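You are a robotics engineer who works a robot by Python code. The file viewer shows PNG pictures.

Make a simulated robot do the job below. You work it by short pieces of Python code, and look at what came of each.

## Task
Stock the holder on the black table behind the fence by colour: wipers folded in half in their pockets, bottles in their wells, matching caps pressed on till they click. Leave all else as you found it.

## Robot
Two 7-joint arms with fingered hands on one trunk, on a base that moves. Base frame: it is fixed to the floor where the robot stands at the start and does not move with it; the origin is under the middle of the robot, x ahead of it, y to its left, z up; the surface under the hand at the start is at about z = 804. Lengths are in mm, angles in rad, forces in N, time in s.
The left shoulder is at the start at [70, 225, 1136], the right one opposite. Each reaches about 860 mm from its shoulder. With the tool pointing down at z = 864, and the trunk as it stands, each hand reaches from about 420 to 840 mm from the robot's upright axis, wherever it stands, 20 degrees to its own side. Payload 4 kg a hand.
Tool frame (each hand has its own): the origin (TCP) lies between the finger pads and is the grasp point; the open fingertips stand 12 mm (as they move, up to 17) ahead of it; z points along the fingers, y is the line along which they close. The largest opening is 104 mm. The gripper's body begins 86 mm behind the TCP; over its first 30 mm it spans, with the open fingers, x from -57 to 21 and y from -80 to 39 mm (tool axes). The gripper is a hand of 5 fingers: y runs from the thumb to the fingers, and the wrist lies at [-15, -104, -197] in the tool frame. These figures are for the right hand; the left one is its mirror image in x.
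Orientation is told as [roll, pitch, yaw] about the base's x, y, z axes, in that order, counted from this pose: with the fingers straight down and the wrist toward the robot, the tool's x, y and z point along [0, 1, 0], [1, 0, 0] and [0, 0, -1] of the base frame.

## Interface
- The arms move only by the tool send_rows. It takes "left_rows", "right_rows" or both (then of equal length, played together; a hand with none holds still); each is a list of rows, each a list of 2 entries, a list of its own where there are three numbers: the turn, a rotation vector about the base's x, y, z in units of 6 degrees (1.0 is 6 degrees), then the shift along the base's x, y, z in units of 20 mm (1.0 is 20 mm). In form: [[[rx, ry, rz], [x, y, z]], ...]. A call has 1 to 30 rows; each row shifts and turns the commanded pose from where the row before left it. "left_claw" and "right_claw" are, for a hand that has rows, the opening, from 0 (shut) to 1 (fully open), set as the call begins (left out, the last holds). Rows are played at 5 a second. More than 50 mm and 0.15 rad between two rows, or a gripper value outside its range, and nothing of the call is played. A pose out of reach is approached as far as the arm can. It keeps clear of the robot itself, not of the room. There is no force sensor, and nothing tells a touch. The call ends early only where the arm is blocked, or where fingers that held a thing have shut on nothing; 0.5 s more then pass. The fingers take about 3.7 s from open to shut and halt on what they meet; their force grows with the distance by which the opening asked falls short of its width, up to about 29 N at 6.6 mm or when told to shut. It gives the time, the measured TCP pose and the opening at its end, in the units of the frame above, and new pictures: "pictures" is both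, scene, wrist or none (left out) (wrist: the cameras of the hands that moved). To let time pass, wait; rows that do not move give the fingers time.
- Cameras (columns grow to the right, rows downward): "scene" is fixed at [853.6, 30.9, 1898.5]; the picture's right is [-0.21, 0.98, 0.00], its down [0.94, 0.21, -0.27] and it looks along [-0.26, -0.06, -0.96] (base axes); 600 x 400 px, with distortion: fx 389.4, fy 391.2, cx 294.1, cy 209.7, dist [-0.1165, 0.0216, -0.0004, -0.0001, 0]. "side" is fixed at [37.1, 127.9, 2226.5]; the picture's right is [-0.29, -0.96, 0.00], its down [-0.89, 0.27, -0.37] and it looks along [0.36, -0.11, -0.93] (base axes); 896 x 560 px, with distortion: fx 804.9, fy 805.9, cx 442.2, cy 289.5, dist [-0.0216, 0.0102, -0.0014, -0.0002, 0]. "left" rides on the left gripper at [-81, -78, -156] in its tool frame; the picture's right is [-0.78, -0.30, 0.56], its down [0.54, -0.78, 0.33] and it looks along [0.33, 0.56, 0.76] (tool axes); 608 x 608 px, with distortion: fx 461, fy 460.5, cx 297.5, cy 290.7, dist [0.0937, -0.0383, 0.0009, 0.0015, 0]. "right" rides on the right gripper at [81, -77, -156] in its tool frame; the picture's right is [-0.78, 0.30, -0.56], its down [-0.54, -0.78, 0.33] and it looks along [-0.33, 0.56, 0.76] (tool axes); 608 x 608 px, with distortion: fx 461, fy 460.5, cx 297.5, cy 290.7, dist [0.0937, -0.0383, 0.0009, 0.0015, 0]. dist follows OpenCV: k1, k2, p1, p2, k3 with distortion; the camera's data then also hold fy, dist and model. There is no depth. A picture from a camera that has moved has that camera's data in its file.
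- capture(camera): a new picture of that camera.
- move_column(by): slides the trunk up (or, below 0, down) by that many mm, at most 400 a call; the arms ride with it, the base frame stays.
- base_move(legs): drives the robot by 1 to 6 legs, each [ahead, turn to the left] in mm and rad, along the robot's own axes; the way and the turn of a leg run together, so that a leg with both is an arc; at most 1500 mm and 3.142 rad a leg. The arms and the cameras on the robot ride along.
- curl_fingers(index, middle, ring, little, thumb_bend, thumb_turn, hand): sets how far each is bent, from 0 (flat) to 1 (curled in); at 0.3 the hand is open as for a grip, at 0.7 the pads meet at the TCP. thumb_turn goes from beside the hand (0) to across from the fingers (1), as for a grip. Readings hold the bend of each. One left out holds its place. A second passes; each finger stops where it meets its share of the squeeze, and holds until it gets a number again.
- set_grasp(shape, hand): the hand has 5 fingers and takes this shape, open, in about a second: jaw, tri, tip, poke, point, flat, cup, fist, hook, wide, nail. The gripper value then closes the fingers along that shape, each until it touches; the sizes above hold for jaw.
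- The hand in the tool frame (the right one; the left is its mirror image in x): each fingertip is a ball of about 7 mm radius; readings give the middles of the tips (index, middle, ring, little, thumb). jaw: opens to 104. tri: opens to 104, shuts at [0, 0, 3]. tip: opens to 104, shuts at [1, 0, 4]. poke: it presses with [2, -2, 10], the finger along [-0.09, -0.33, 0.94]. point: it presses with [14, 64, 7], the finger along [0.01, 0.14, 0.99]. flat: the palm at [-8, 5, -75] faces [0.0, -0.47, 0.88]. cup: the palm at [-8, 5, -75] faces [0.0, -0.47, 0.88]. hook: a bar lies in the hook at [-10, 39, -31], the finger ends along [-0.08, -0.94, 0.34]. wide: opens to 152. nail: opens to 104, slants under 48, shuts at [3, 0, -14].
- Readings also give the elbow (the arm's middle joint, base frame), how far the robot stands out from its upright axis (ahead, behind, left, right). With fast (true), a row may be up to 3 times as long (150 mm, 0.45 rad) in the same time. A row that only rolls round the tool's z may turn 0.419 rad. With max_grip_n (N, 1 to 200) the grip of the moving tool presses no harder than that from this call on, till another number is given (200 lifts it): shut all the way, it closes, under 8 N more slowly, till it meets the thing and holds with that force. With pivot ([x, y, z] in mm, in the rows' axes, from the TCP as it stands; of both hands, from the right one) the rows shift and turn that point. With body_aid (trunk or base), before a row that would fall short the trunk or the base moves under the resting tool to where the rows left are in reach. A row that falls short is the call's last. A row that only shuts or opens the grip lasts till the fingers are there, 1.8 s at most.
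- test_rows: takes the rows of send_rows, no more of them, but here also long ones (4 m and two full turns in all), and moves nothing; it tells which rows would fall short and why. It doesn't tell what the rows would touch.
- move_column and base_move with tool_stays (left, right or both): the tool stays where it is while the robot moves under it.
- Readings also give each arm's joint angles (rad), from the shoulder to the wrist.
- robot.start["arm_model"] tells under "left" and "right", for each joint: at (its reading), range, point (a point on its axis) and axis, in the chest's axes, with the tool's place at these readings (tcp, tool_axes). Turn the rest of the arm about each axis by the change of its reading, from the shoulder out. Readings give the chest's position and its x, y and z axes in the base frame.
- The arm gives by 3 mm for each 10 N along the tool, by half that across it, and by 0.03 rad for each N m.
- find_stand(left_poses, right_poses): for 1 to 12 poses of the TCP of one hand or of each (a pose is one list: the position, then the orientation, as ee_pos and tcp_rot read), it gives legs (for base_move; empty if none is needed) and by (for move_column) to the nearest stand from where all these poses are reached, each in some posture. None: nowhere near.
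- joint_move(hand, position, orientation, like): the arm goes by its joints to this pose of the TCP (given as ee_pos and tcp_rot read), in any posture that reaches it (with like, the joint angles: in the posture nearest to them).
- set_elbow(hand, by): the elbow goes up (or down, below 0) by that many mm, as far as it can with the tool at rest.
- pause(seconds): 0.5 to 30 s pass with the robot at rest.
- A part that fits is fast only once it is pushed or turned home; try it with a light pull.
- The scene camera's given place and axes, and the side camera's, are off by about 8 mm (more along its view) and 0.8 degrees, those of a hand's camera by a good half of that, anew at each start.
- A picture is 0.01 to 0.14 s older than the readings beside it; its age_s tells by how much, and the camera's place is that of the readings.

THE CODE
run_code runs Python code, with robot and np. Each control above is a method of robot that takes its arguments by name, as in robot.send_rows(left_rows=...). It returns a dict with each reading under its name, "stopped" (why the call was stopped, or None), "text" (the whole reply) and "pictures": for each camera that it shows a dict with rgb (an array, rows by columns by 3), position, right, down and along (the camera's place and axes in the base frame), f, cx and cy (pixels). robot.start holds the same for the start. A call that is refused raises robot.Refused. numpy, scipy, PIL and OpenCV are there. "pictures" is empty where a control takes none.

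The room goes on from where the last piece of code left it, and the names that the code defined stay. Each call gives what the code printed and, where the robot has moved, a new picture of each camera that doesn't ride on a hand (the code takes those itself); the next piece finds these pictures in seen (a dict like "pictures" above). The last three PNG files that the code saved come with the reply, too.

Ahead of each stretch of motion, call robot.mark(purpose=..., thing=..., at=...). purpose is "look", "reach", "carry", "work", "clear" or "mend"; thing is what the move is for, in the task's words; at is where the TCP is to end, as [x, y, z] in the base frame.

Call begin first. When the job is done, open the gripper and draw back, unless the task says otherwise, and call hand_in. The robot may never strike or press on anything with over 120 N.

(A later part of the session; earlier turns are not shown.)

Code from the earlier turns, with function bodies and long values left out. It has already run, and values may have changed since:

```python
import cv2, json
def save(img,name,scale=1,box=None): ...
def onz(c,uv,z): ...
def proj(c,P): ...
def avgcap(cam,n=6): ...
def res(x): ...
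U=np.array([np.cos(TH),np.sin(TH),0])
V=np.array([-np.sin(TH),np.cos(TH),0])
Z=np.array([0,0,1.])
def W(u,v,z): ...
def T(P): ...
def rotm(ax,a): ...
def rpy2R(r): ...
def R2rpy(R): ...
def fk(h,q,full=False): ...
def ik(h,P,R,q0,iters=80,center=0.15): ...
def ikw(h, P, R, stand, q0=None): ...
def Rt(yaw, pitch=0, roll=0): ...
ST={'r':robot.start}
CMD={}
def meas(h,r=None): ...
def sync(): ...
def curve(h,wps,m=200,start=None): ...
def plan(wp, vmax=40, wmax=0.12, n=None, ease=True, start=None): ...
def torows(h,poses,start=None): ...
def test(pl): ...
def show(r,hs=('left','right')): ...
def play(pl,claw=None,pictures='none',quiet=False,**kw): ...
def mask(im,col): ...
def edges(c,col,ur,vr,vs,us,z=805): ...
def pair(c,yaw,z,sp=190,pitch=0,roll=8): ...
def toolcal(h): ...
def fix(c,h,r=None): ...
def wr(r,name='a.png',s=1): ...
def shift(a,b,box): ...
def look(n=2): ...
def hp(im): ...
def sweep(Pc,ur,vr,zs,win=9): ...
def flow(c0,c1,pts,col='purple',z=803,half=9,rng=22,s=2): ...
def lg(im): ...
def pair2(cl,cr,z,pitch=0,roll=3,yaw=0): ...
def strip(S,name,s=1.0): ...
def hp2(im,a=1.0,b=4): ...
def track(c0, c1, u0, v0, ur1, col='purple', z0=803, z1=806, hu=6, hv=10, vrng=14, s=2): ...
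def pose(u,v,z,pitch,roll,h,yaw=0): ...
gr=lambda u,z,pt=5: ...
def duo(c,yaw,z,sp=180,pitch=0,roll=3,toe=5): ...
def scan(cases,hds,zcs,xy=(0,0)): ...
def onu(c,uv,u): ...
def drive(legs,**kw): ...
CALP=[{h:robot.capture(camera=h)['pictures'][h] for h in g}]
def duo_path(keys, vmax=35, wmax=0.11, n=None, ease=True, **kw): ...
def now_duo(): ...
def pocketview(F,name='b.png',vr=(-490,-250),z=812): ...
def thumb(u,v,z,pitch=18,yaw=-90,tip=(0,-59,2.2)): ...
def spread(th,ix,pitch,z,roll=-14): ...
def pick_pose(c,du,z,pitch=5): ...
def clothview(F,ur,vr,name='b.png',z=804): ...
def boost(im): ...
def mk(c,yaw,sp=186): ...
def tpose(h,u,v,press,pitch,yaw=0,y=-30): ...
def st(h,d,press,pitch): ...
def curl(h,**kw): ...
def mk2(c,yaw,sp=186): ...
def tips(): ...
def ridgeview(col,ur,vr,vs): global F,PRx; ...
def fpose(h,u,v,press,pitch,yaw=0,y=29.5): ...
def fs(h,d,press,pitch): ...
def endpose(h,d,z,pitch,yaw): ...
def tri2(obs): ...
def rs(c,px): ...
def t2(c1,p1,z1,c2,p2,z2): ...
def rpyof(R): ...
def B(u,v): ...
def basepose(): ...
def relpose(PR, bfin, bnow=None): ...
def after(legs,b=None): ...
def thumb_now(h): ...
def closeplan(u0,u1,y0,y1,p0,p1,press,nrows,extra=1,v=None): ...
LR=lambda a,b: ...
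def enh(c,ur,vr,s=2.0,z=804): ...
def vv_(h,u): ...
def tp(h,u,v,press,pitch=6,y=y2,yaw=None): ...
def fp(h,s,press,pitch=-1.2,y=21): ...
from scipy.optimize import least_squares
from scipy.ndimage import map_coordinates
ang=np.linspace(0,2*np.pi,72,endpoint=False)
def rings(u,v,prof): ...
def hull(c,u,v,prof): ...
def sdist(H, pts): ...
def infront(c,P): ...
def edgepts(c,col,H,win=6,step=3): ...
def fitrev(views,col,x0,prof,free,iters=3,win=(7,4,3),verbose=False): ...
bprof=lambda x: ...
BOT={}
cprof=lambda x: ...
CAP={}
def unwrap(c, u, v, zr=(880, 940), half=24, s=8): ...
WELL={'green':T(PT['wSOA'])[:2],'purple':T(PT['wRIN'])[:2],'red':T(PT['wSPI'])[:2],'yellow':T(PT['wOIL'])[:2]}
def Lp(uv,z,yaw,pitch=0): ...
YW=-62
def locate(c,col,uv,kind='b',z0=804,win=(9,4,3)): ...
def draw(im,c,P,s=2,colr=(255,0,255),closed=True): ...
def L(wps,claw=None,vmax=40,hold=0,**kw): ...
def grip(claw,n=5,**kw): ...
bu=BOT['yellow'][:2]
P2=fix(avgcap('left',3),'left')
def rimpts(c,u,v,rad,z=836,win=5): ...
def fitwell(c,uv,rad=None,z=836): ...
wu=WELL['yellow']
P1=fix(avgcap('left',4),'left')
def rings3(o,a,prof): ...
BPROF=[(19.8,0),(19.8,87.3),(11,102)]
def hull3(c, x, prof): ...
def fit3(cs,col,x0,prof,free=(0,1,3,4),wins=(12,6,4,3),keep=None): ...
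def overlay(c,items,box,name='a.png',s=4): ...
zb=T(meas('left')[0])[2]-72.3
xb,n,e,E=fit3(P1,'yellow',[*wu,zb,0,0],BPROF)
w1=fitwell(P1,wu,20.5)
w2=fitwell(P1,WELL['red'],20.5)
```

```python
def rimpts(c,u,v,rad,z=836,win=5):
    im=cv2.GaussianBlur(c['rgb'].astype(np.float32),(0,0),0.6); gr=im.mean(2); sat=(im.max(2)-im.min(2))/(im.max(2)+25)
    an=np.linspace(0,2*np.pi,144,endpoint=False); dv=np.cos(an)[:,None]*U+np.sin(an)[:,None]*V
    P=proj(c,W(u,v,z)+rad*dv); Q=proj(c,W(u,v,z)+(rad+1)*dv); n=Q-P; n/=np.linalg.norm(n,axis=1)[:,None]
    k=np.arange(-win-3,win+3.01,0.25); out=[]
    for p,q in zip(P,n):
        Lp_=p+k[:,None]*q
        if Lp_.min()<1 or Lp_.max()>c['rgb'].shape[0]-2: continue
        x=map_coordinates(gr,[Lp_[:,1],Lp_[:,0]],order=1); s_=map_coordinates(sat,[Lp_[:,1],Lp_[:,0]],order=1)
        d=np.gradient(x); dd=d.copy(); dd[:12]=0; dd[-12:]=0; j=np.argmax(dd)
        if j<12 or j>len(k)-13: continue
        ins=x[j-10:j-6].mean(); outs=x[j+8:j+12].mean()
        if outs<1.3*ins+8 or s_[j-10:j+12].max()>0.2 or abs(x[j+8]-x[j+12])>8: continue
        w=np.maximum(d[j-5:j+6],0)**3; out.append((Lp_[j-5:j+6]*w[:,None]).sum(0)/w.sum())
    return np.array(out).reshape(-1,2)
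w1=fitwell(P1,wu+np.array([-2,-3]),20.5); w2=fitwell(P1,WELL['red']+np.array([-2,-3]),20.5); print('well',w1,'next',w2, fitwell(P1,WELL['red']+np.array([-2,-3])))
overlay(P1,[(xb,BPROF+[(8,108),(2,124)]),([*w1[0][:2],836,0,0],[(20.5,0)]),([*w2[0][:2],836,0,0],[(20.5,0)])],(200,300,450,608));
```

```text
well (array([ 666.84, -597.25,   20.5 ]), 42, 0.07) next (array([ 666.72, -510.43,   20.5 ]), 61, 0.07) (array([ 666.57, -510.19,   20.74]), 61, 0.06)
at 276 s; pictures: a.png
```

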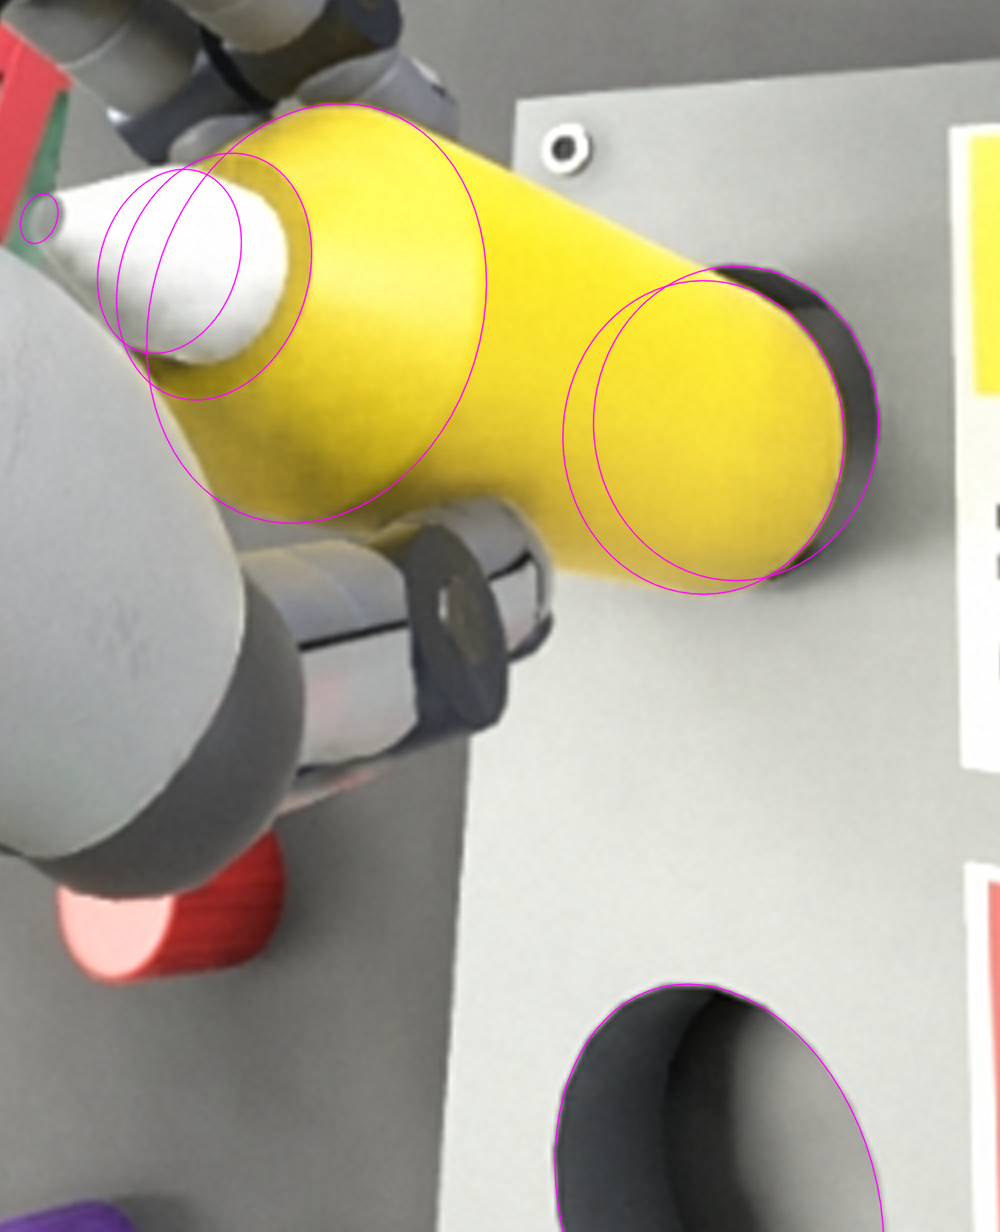

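```python
def shift(du,dv,dz): return (CMD['left'][0]+du*U+dv*V+dz*Z,CMD['left'][1])
def check(col,zfoot,wuv,show_=True):
    c=fix(avgcap('left',4),'left'); p=T(meas('left')[0])
    xb,n,e,E=fit3(c,col,[p[0]-1,p[1],zfoot,0,0],BPROF); w=fitwell(c,wuv,20.6)
    print('bottle',xb.tolist(),n,e,'well',w)
    if w is not None: print('delta',(w[0][:2]-xb[:2]).round(2))
    if show_:
        q=proj(c,W(*xb[:3]))[0].astype(int)
        overlay(c,[(xb,BPROF)]+([([*w[0][:2],836,0,0],[(20.6,0)])] if w is not None else []),(max(q[0]-180,0),q[1]-110,min(q[0]+80,608),q[1]+90))
    return c,xb,w
r=L([shift(-0.5,-3.05,-2.5),shift(-0.5,-3.05,-5.5)],vmax=5)
c,xb,w=check('yellow',T(meas('left')[0])[2]-72.3,(666.8,-597.3))
```

```text
t 277.2 stopped None base [112.4, -98.1, -0.709] chest z 1200.6
  left T [ 667.5 -598.2  910.3] off [ 0.  -1.1 -1.2] rot off [ 0.   0.2 -0. ] w 31.4 q [0.827, 0.712, -0.574, 1.356, 0.716, -1.225, 0.344] elbow [ 569. -202. 1039.]
bottle [666.43, -597.66, 838.0, -0.41, -0.04] 175 0.41 well None
at 277 s; pictures: scene, side, a.png
```

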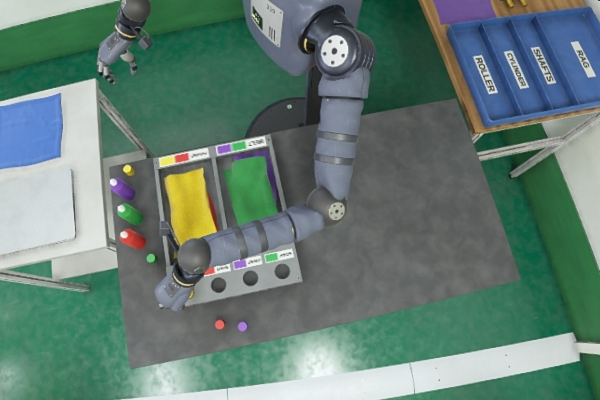

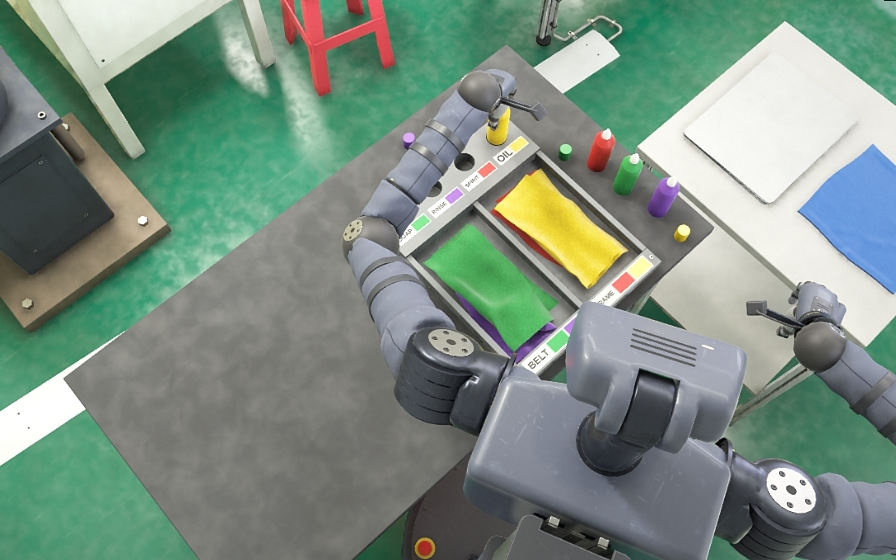

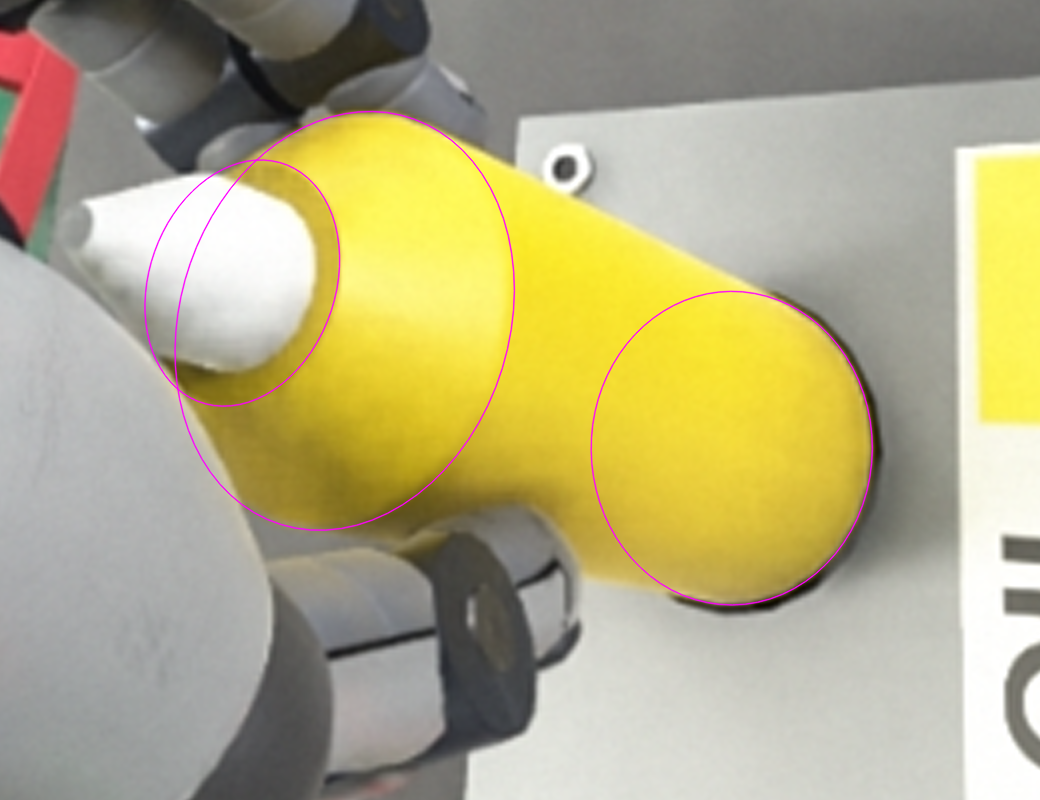

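```python
def offz(): return float((meas('left')[0]-CMD['left'][0])[2])
r=L([shift(0.3,0.3,-7.5)],vmax=4)
if offz()<0.8:
    r=L([shift(0,0,-22)],vmax=8)
c=fix(avgcap('left',3),'left'); save(c['rgb'][200:608,100:608],'a.png',2)
print(fit3(c,'yellow',[666.8,-597.3,T(meas('left')[0])[2]-72.3+30,0,0],[(19.8,0),(19.8,57.3),(11,72)])[:3])
```

```text
t 278.1 stopped None base [112.4, -98.1, -0.709] chest z 1200.6
  left T [ 668.1 -597.5  903.7] off [ 0.2 -0.7 -0.3] rot off [ 0.1  0.1 -0. ] w 31.7 q [0.817, 0.71, -0.574, 1.351, 0.712, -1.211, 0.342] elbow [ 569. -201. 1037.]
t 279.4 stopped None base [112.4, -98.1, -0.709] chest z 1200.7
  left T [ 668.4 -597.3  880.9] off [ 0.6 -0.4 -1.1] rot off [ 0.1  0.1 -0. ] w 31.8 q [0.785, 0.7, -0.579, 1.325, 0.698, -1.161, 0.339] elbow [ 564. -199. 1029.]
(array([ 6.6422e+02, -5.9671e+02,  8.3860e+02,  2.5600e+00,  2.6000e-01]), 135, 0.27)
at 279 s; pictures: scene, side, a.png
```

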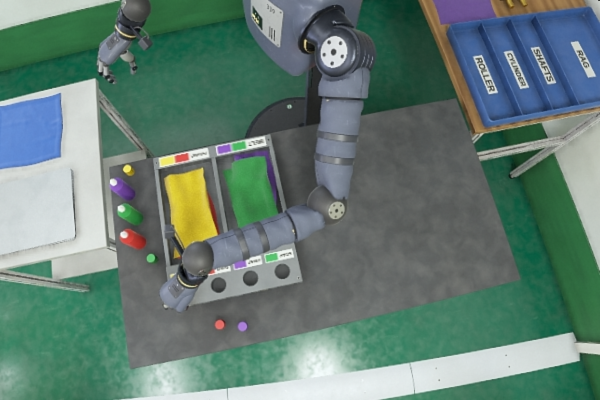

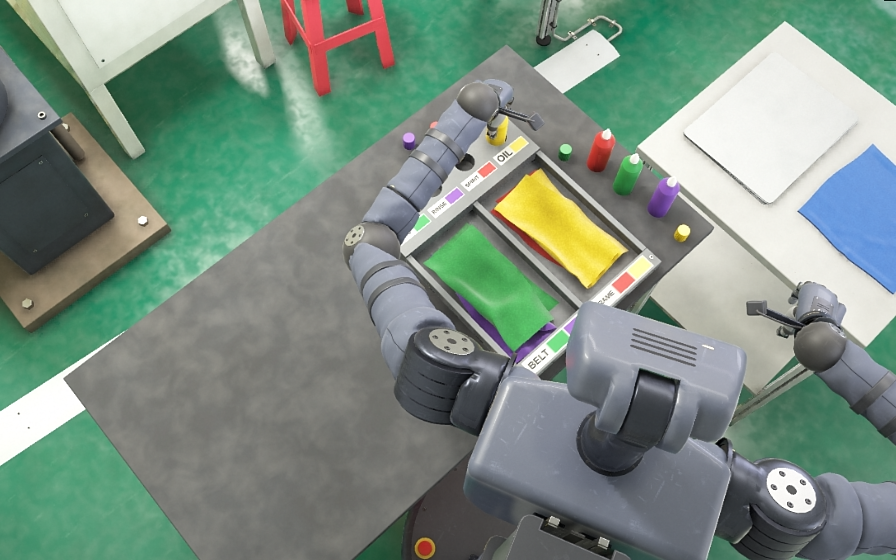

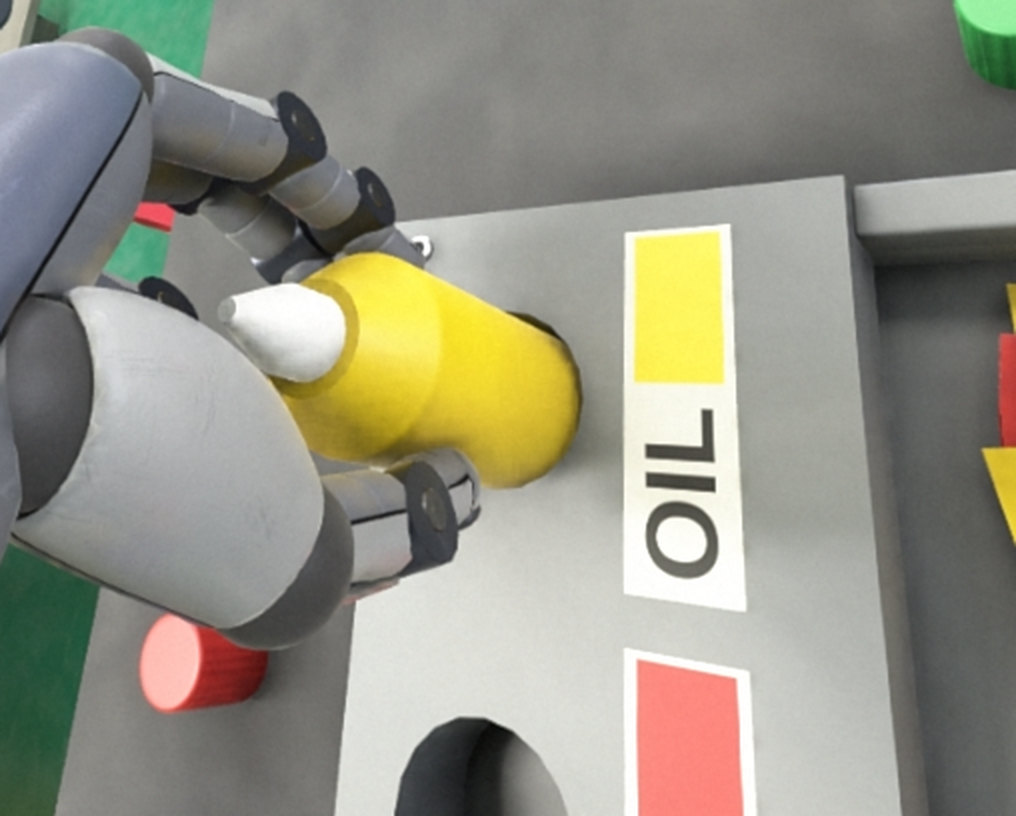

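```python
def release_and_go(nxt,claw=0.54,zclear=956,first=None,vmax=38,mark=None,**kw):
    P,R=CMD['left']; p=T(P)
    rows=[first or (P,R)]*1+[(first or (P,R))]*2
    st={'left':rows[-1]}
    pl=plan({'left':[(W(p[0],p[1],p[2]+35),R),(W(p[0],p[1],zclear),R)]},vmax=25,start=st,ease=False)
    robot.mark(purpose='clear',thing=mark[0],at=[float(x) for x in W(p[0],p[1],zclear)])
    return rows,pl
def go_next(thing_from,thing_to,uv,zg,claw,yaw=None,zclear=958,zin=None,seat=0,grip_n=None,via=None):
    # let go, rise, cross over and come down round the next thing, in one flowing call
    yaw=YW if yaw is None else yaw
    P,R=CMD['left']; P=P-seat*Z; p=T(P); uv=np.array(uv[:2],float)
    d=(uv-p[:2])/np.linalg.norm(uv-p[:2])
    wps=[(W(p[0],p[1],(p[2]+zclear)/2),R),(W(*(p[:2]+4*d),zclear),R)]
    wps+=via or [Lp(p[:2]*0.5+uv*0.5,zclear+14,(yaw+YWc[0])/2)]
    zin=zin or zclear-4
    wps+=[Lp(uv-3*d,zin,yaw),Lp(uv,(zin+zg)/2,yaw),Lp(uv,zg,yaw)]
    pl=plan({'left':wps},vmax=36,start={'left':(P,R)})
    pl['left']=[(P,R)]*2+pl['left']
    return pl
YWc=[YW]
bu=BOT['red'][:2]+np.array([-1,-0.5])
pl=go_next('yellow bottle','red bottle',bu,877,0.54,seat=2)
print(np.array([T(p[0]) for p in pl['left']]).round().tolist())
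_=test(pl)
```

```text
[[668.0, -597.0, 880.0], [668.0, -597.0, 880.0], [668.0, -597.0, 890.0], [668.0, -597.0, 913.0], [666.0, -598.0, 950.0], [657.0, -605.0, 963.0], [630.0, -625.0, 969.0], [597.0, -649.0, 972.0], [568.0, -671.0, 972.0], [535.0, -695.0, 968.0], [508.0, -715.0, 961.0], [499.0, -722.0, 947.0], [498.0, -723.0, 910.0], [498.0, -723.0, 887.0], [498.0, -723.0, 877.0]]
every row is in reach
left fingertips at the last pose, as now bent (base frame): [[766.0, -472.0, 872.0], [775.0, -458.0, 873.0], [765.0, -430.0, 941.0], [771.0, -420.0, 946.0], [732.0, -438.0, 873.0]]
at 279 s; pictures: scene, side
```

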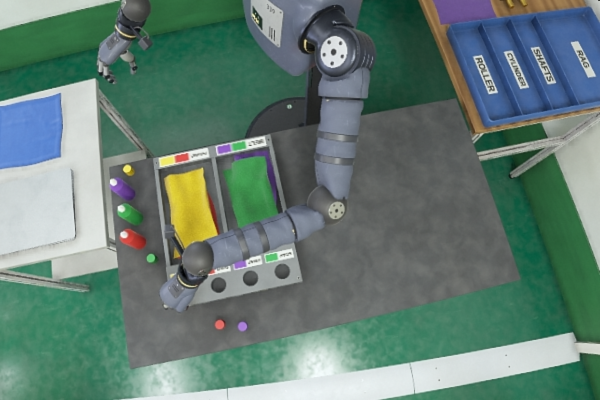

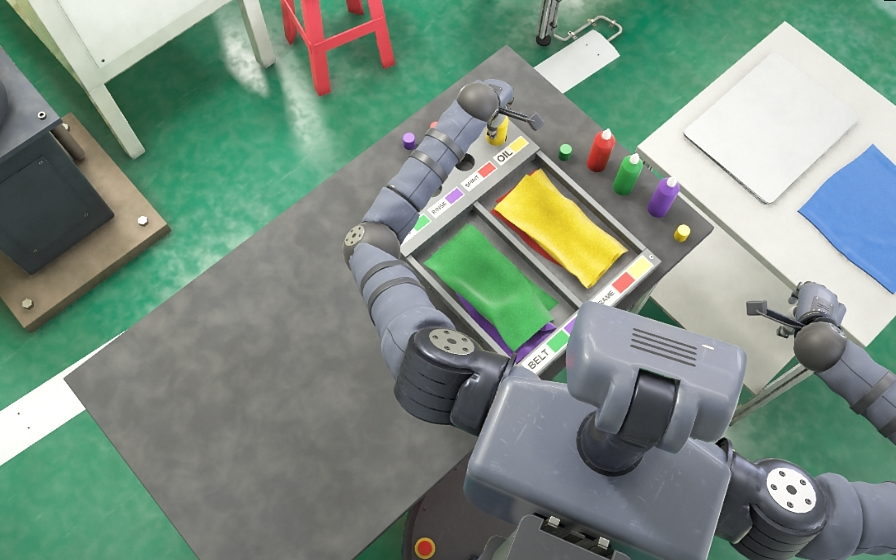

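```python
def clear(thing,claw,zclear=955,seat=0,hold=2,toward=None):
    P,R=CMD['left']; P=P-seat*Z; p=T(P)
    e=p[:2]+(0 if toward is None else 3*(np.array(toward[:2])-p[:2])/np.linalg.norm(np.array(toward[:2])-p[:2]))
    robot.mark(purpose='clear',thing=thing,at=[float(x) for x in W(*e,zclear)])
    pl=plan({'left':[(W(p[0],p[1],(p[2]+zclear)/2),R),(W(*e,zclear),R)]},vmax=30,start={'left':(P,R)})
    pl['left']=[(P,R)]*hold+pl['left']
    r=play(pl,{'left':claw})
    if r['stopped']: sync()
    return r
def reach(thing,uv,zg,claw=None,yaw=None,zin=952,ztop=972,vmax=40,via=None,**kw):
    yaw=YW if yaw is None else yaw
    p=T(CMD['left'][0]); uv=np.array(uv[:2],float); d=(uv-p[:2])/np.linalg.norm(uv-p[:2])
    robot.mark(purpose='reach',thing=thing,at=[float(x) for x in W(*uv,zg)])
    wps=(via or [Lp(p[:2]*0.5+uv*0.5,ztop,yaw)])+[Lp(uv-3*d,zin,yaw),Lp(uv,(zin+zg)/2,yaw),Lp(uv,zg,yaw)]
    return L(wps,claw,vmax=vmax,**kw)
clear('yellow bottle',0.54,seat=2,toward=bu)
cY=fix(avgcap('left',3),'left')
reach('red bottle',bu,877)
P1=fix(avgcap('left',3),'left'); o=fit3(P1,'red',[*bu,804,0,0],BPROF,free=(0,1)); print(o[:3])
for k in ('green','purple'):
    try: print(k,fit3(P1,k,[*BOT[k][:2],804,0,0],BPROF,free=(0,1))[:3])
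    except Exception as e: print(k,'-')
print('yellow in well',fit3(cY,'yellow',[666.8,-597.3,807,0,0],[(19.8,45),(19.8,87.3),(11,102)],free=(0,1,2))[:3])
save(np.hstack([cY['rgb'],P1['rgb']]),'a.png',1.2)
```

```text
t 281.2 stopped None base [112.4, -98.1, -0.709] chest z 1200.6
  left T [ 665.1 -599.3  954.2] off [-0.4 -0.7 -0.8] rot off [ 0.1  0.1 -0. ] w 56.1 q [0.892, 0.716, -0.557, 1.393, 0.733, -1.325, 0.344] elbow [ 575. -210. 1053.]
t 283.6 stopped None base [112.4, -98.1, -0.709] chest z 1200.6
  left T [ 497.6 -723.6  876.3] off [ 0.1 -0.6 -0.7] rot off [ 0.   0.2 -0. ] w 56.1 q [0.96, 0.295, -0.803, 1.157, 0.429, -1.234, 0.637] elbow [ 485. -319. 1028.]
(array([ 496.45, -721.63,  804.  ,    0.  ,    0.  ]), 193, 0.24)
green (array([ 424.84, -722.32,  804.  ,    0.  ,    0.  ]), 189, 0.4)
purple -
yellow in well (array([ 668.05, -596.58,  806.87,    0.  ,    0.  ]), 88, 0.12)
at 284 s; pictures: scene, side, a.png
```

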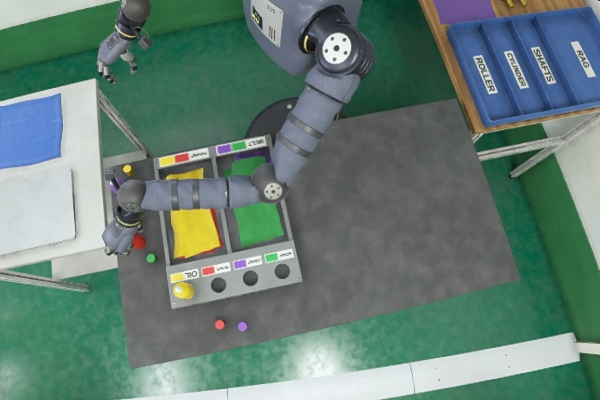

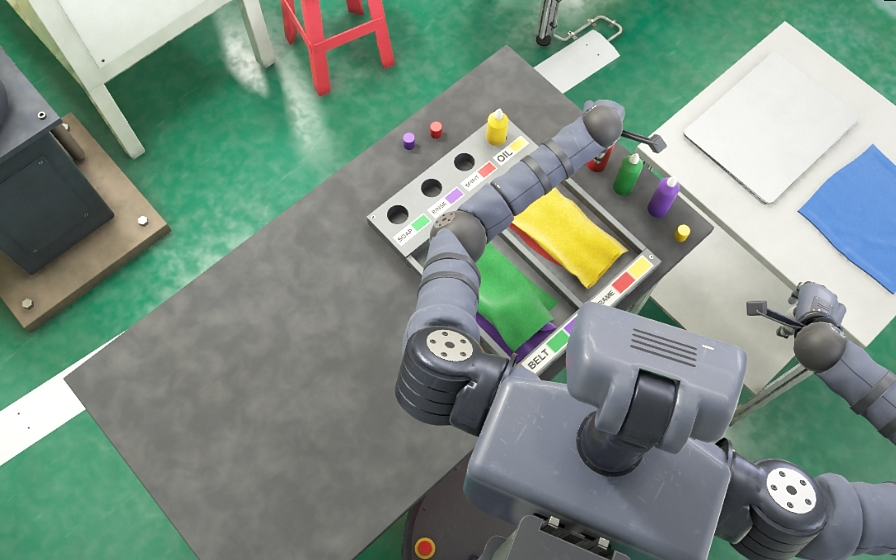

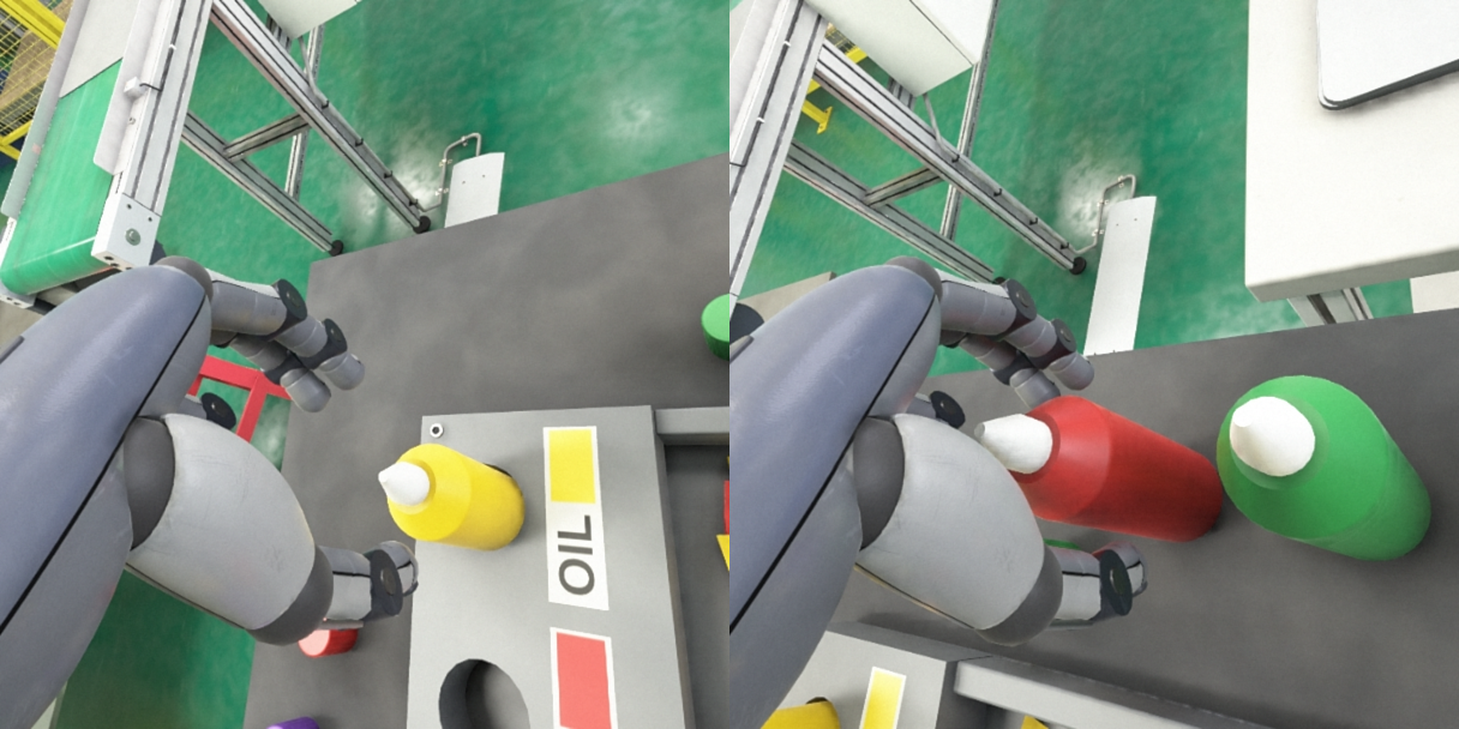

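```python
BOT['green'][:2]=(424.9,-722.3)
def grab(P1,col,uv,prof=BPROF,off=(-1.1,0.3),n=5,gn=20):
    o=fit3(P1,col,[uv[0],uv[1],804,0,0],prof,free=(0,1)); p=T(meas('left')[0]); d=o[0][:2]-np.array(off)-p[:2]
    print('  found',o[:3],'shift',d.round(1))
    assert np.linalg.norm(d)<6
    q=shift(*d,0) if np.linalg.norm(d)>0.6 else CMD['left']
    r=play({'left':[q]*n},{'left':0},max_grip_n=gn)
    if r['stopped']: sync()
    return T(meas('left')[0])[2]-804
hg=grab(P1,'red',bu); print(hg)
wu=np.array([666.75,-510.0]); tu=wu+np.array([0.7,0.2])
robot.mark(purpose='carry',thing='red bottle',at=[float(x) for x in W(*tu,880)])
r=L([Lp(bu+np.array([1,3]),905,YW),Lp((520,-670),932,YW),Lp((592,-555),934,YW),Lp(tu+np.array([-9,-1]),926,YW),Lp(tu,915,YW)],vmax=40)
c,xb,w=check('red',T(meas('left')[0])[2]-hg,wu)
```

```text
found (array([ 496.45, -721.63,  804.  ,    0.  ,    0.  ]), 193, 0.24) shift [-0.1  1.7]
t 285.1 stopped None base [112.4, -98.1, -0.709] chest z 1200.6
  left T [ 498.  -722.   875.9] off [ 0.5 -0.7 -1.1] rot off [ 0.1  0.1 -0. ] w 33.5 q [0.955, 0.3, -0.801, 1.168, 0.429, -1.237, 0.639] elbow [ 485. -317. 1027.]
71.89999999999998
t 287.6 stopped None base [112.4, -98.1, -0.709] chest z 1200.6
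  left T [ 668.  -509.9  914.6] off [ 0.5 -0.1 -0.4] rot off [ 0.   0.2 -0. ] w 30.1 q [0.599, 0.965, -0.475, 1.665, 0.831, -1.215, 0.428] elbow [ 591. -109. 1049.]
bottle [667.13, -509.27, 842.7, -0.9, 0.08] 168 0.4 well (array([ 667.33, -509.2 ,   20.6 ]), 32, 0.08)
delta [0.2  0.07]
at 288 s; pictures: scene, side, a.png
```

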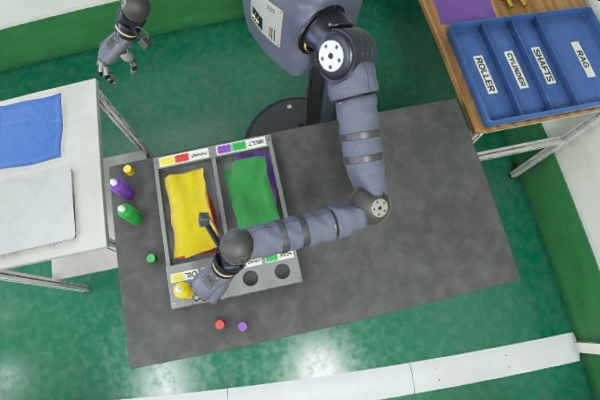

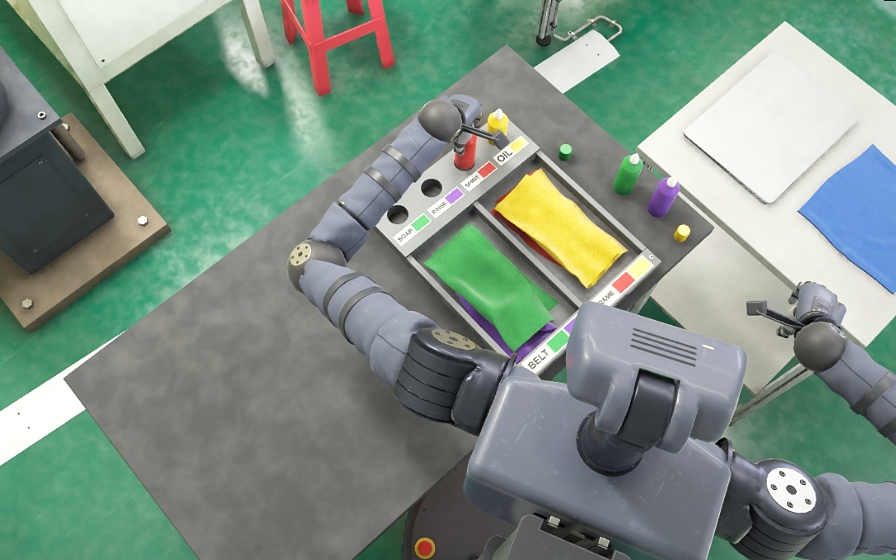

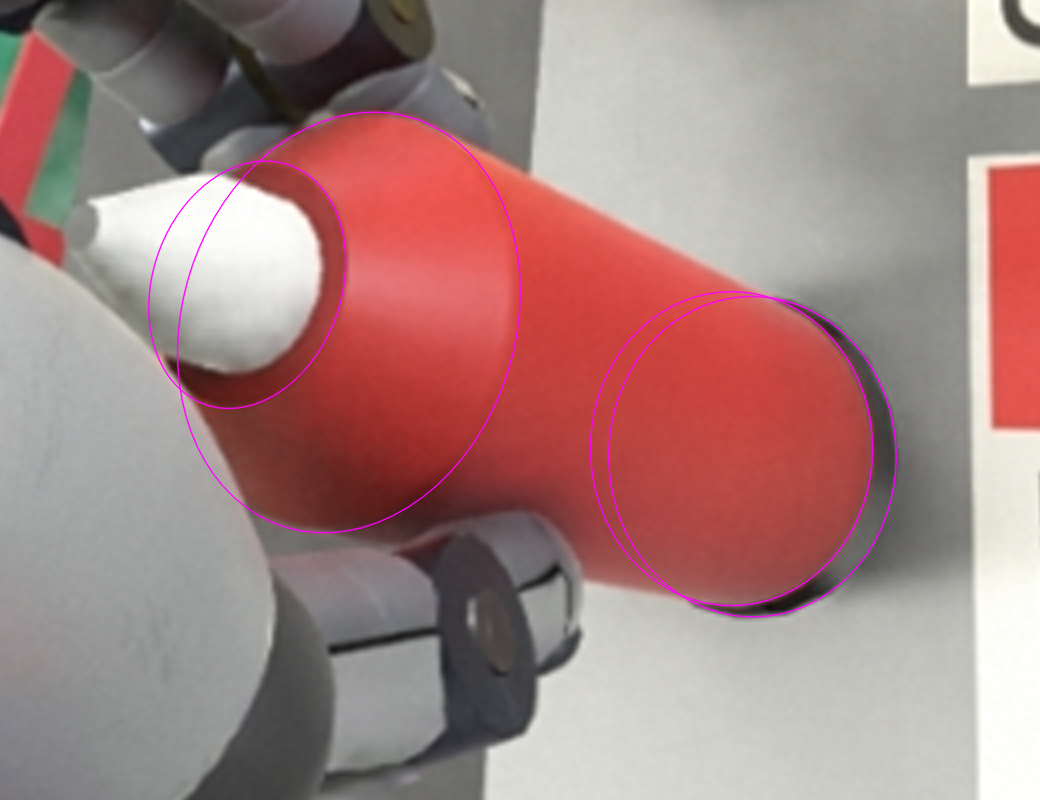

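```python
def insert(d,hg):
    z=T(CMD['left'][0])[2]
    r=L([shift(d[0],d[1],-3),shift(d[0],d[1],832+hg-z)],vmax=5)
    if offz()>0.8: print('BEARS on the rim'); return False
    r=L([shift(0,0,807+hg-T(CMD['left'][0])[2])],vmax=9); return True
WSEEN={'yellow':np.array([666.85,-597.25]),'red':np.array([667.3,-509.2])}
o=fitwell(c,WELL['purple']+np.array([-1.4,-2.3]),20.6); print('RINSE',o)
if insert(w[0][:2]-xb[:2],hg):
    bu=BOT['purple'][:2]+np.array([-1.3,-0.3])
    clear('red bottle',0.54,toward=(520,-600))
    cR=fix(avgcap('left',3),'left')
    print('red in well',fit3(cR,'red',[667.3,-509.2,807,0,0],[(19.8,45),(19.8,87.3),(11,102)],free=(0,1,2))[:3]); print('RINSE',fitwell(cR,WELL['purple']+np.array([-1.4,-2.3]),20.6))
    save(cR['rgb'],'a.png',1.3)
```

```text
RINSE (array([ 667.12, -422.44,   20.6 ]), 65, 0.06)
t 288.8 stopped None base [112.4, -98.1, -0.709] chest z 1200.6
  left T [ 668.3 -510.3  903.7] off [ 0.6 -0.5 -0.2] rot off [ 0.1  0.1 -0. ] w 29.9 q [0.581, 0.958, -0.48, 1.653, 0.819, -1.192, 0.428] elbow [ 589. -109. 1045.]
t 290.1 stopped None base [112.4, -98.1, -0.709] chest z 1200.7
  left T [ 667.6 -510.2  880. ] off [-0.  -0.5  1.1] rot off [ 0.1  0.1 -0. ] w 30.0 q [0.545, 0.941, -0.489, 1.628, 0.791, -1.138, 0.428] elbow [ 584. -107. 1037.]
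t 292.7 stopped None base [112.4, -98.1, -0.709] chest z 1200.6
  left T [ 664.8 -511.8  954.5] off [-0.3 -0.5 -0.5] rot off [ 0.1  0.1 -0. ] w 56.6 q [0.67, 0.969, -0.459, 1.696, 0.86, -1.312, 0.429] elbow [ 597. -118. 1060.]
red in well (array([ 667.47, -509.68,  806.69,    0.  ,    0.  ]), 88, 0.15)
RINSE (array([ 666.84, -422.07,   20.6 ]), 70, 0.07)
at 293 s; pictures: scene, side, a.png
```

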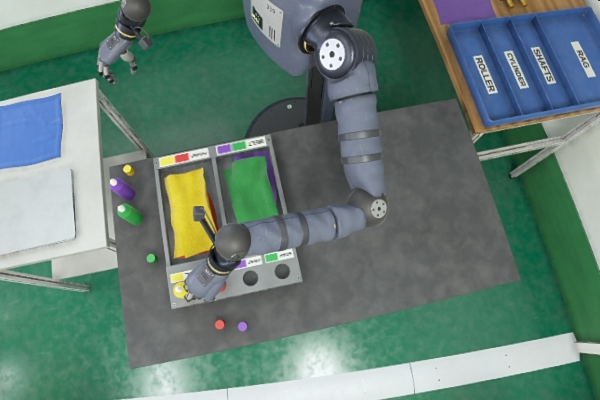

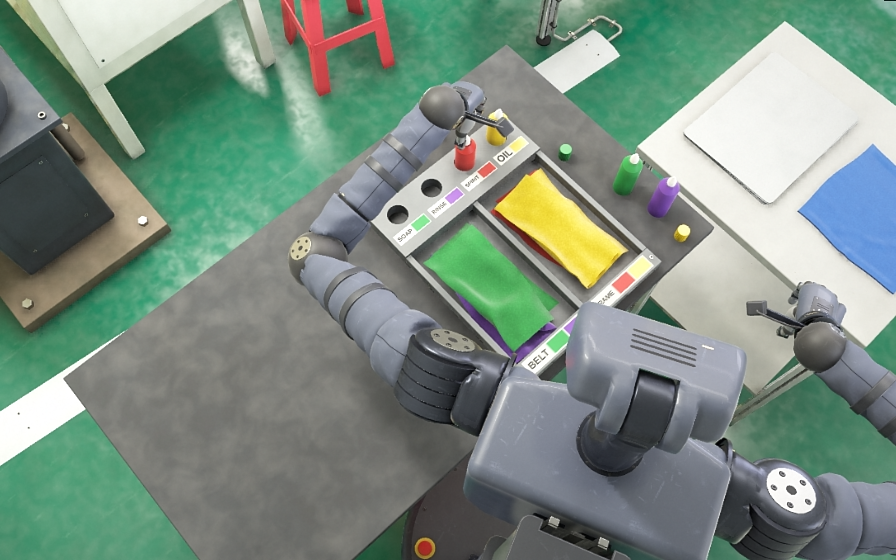

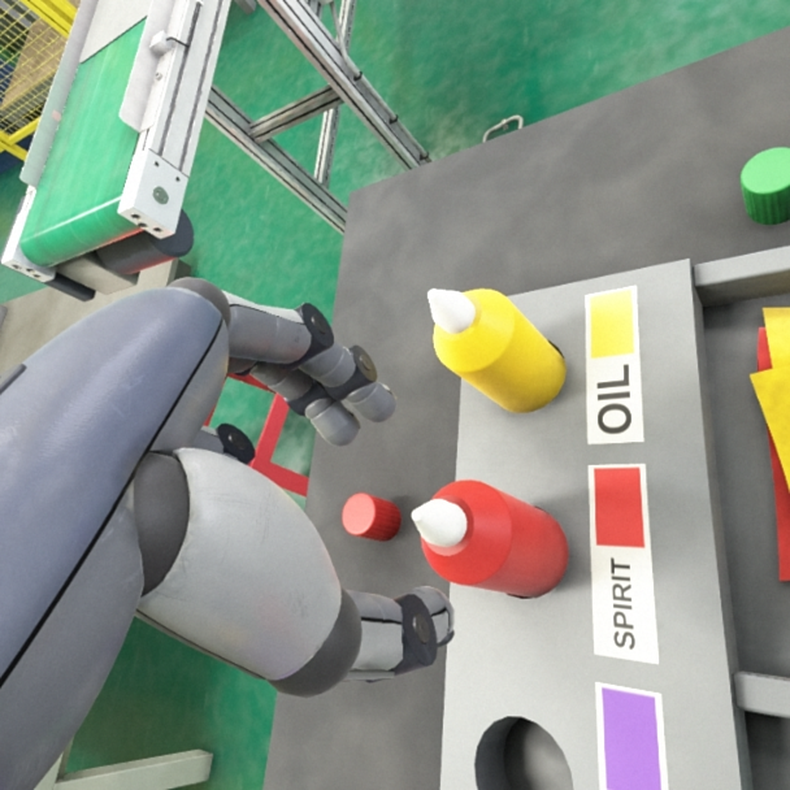

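```python
bu=BOT['green'][:2].copy()
reach('green bottle',bu+np.array([0.7,0.3]),877,ztop=968)
P1=fix(avgcap('left',3),'left')
try: o=fit3(P1,'purple',[*BOT['purple'][:2],804,0,0],BPROF,free=(0,1)); print('purple',o[:3]); BOT['purple'][:2]=o[0][:2]
except Exception as e: print('-')
save(P1['rgb'],'b.png')
hg=grab(P1,'green',bu); print(hg)
wu=np.array([667.3,-333.3]); tu=wu+np.array([0.5,-0.1])
robot.mark(purpose='carry',thing='green bottle',at=[float(x) for x in W(*tu,880)])
r=L([Lp(bu+np.array([1,3]),905,YW),Lp((442,-665),934,YW),Lp((560,-440),938,YW),Lp(tu+np.array([-9,-4]),926,YW),Lp(tu,915,YW)],vmax=44)
c,xb,w=check('green',T(meas('left')[0])[2]-hg,wu)
```

```text
t 295.8 stopped None base [112.4, -98.1, -0.709] chest z 1200.6
  left T [ 425.5 -721.7  876.1] off [-0.1  0.3 -0.9] rot off [ 0.   0.2 -0. ] w 56.6 q [0.937, 0.232, -0.88, 1.271, 0.361, -1.332, 0.789] elbow [ 466. -326. 1019.]
purple (array([ 344.6, -737.8,  804. ,    0. ,    0. ]), 219, 0.24)
  found (array([ 424.16, -721.47,  804.  ,    0.  ,    0.  ]), 163, 0.4) shift [-0.3 -0. ]
t 298.3 stopped None base [112.4, -98.1, -0.709] chest z 1200.6
  left T [ 425.8 -722.1  876.4] off [ 0.2 -0.1 -0.6] rot off [ 0.   0.2 -0. ] w 30.1 q [0.939, 0.232, -0.88, 1.271, 0.361, -1.33, 0.789] elbow [ 466. -326. 1019.]
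72.39999999999998
t 301.6 stopped None base [112.4, -98.1, -0.709] chest z 1200.9
  left T [ 667.7 -333.8  913.7] off [-0.1 -0.4 -1.3] rot off [ 0.   0.2 -0. ] w 27.7 q [0.082, 1.869, -0.627, 2.04, 1.018, -0.428, 0.888] elbow [ 591.   18. 1288.]
bottle [667.07, -330.23, 841.3, -1.21, -1.6] 102 0.44 well (array([ 667.64, -332.82,   20.6 ]), 24, 0.05)
delta [ 0.57 -2.59]
at 302 s; pictures: scene, side, b.png, a.png
```

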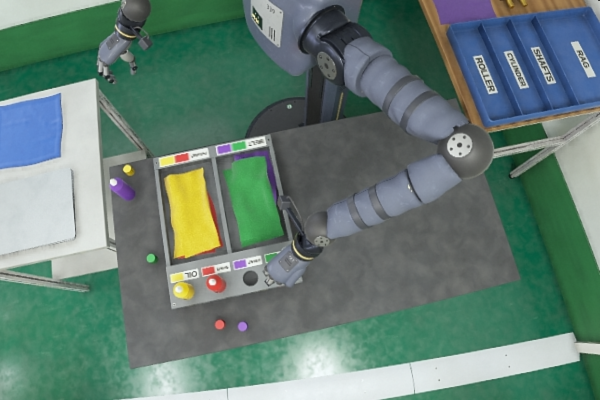

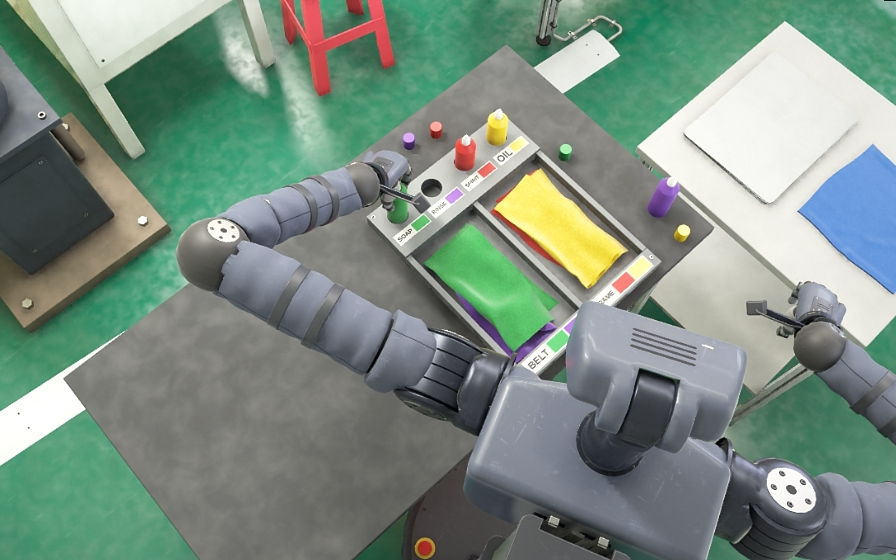

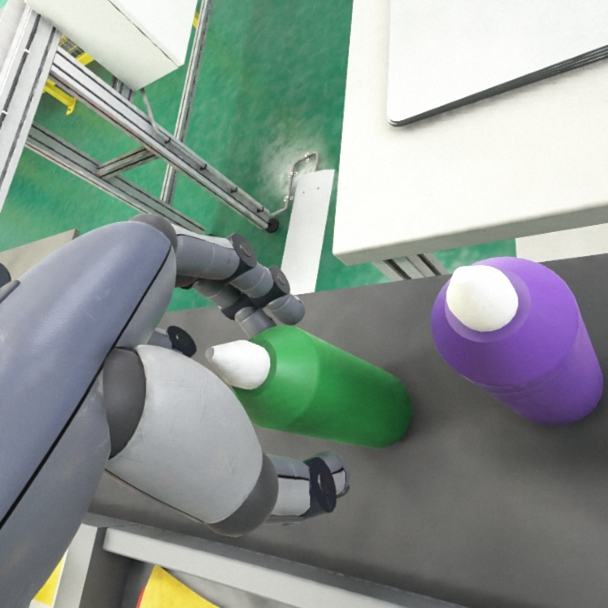

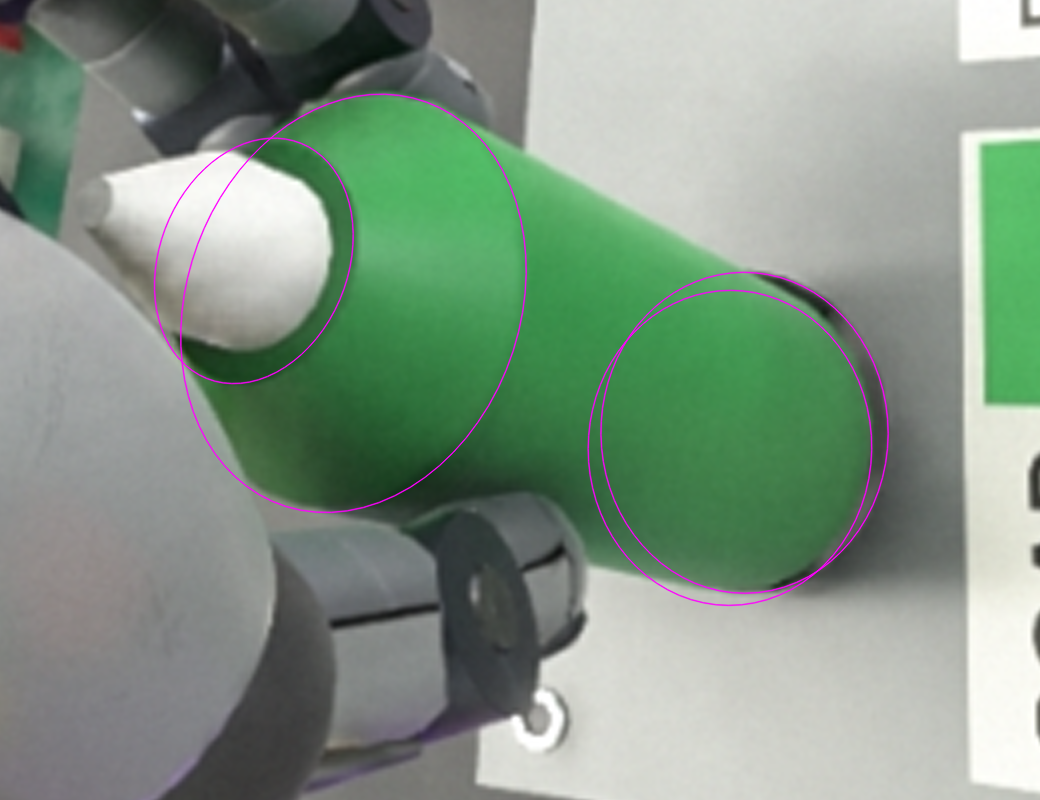

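```python
_mask0=mask
def mask(im,col):
    if col=='green':
        x=im.astype(int); hsv=cv2.cvtColor(im,cv2.COLOR_RGB2HSV)
        return (hsv[...,0]>50)&(hsv[...,0]<75)&(hsv[...,1]>45)
    return _mask0(im,col)
print(ST['r']['left_fingertips'])
c,xb,w=check('green',T(meas('left')[0])[2]-hg,wu)
```

```text
[[-8.9, 21.4, 4.7], [10.3, 20.2, 3.7], [24.4, -5.0, -65.4], [36.4, -6.2, -70.1], [-0.1, -25.9, 2.4]]
bottle [667.03, -331.71, 841.3, -0.72, -0.95] 162 0.43 well (array([ 667.63, -332.81,   20.6 ]), 23, 0.04)
delta [ 0.6 -1.1]
at 302 s; pictures: a.png
```

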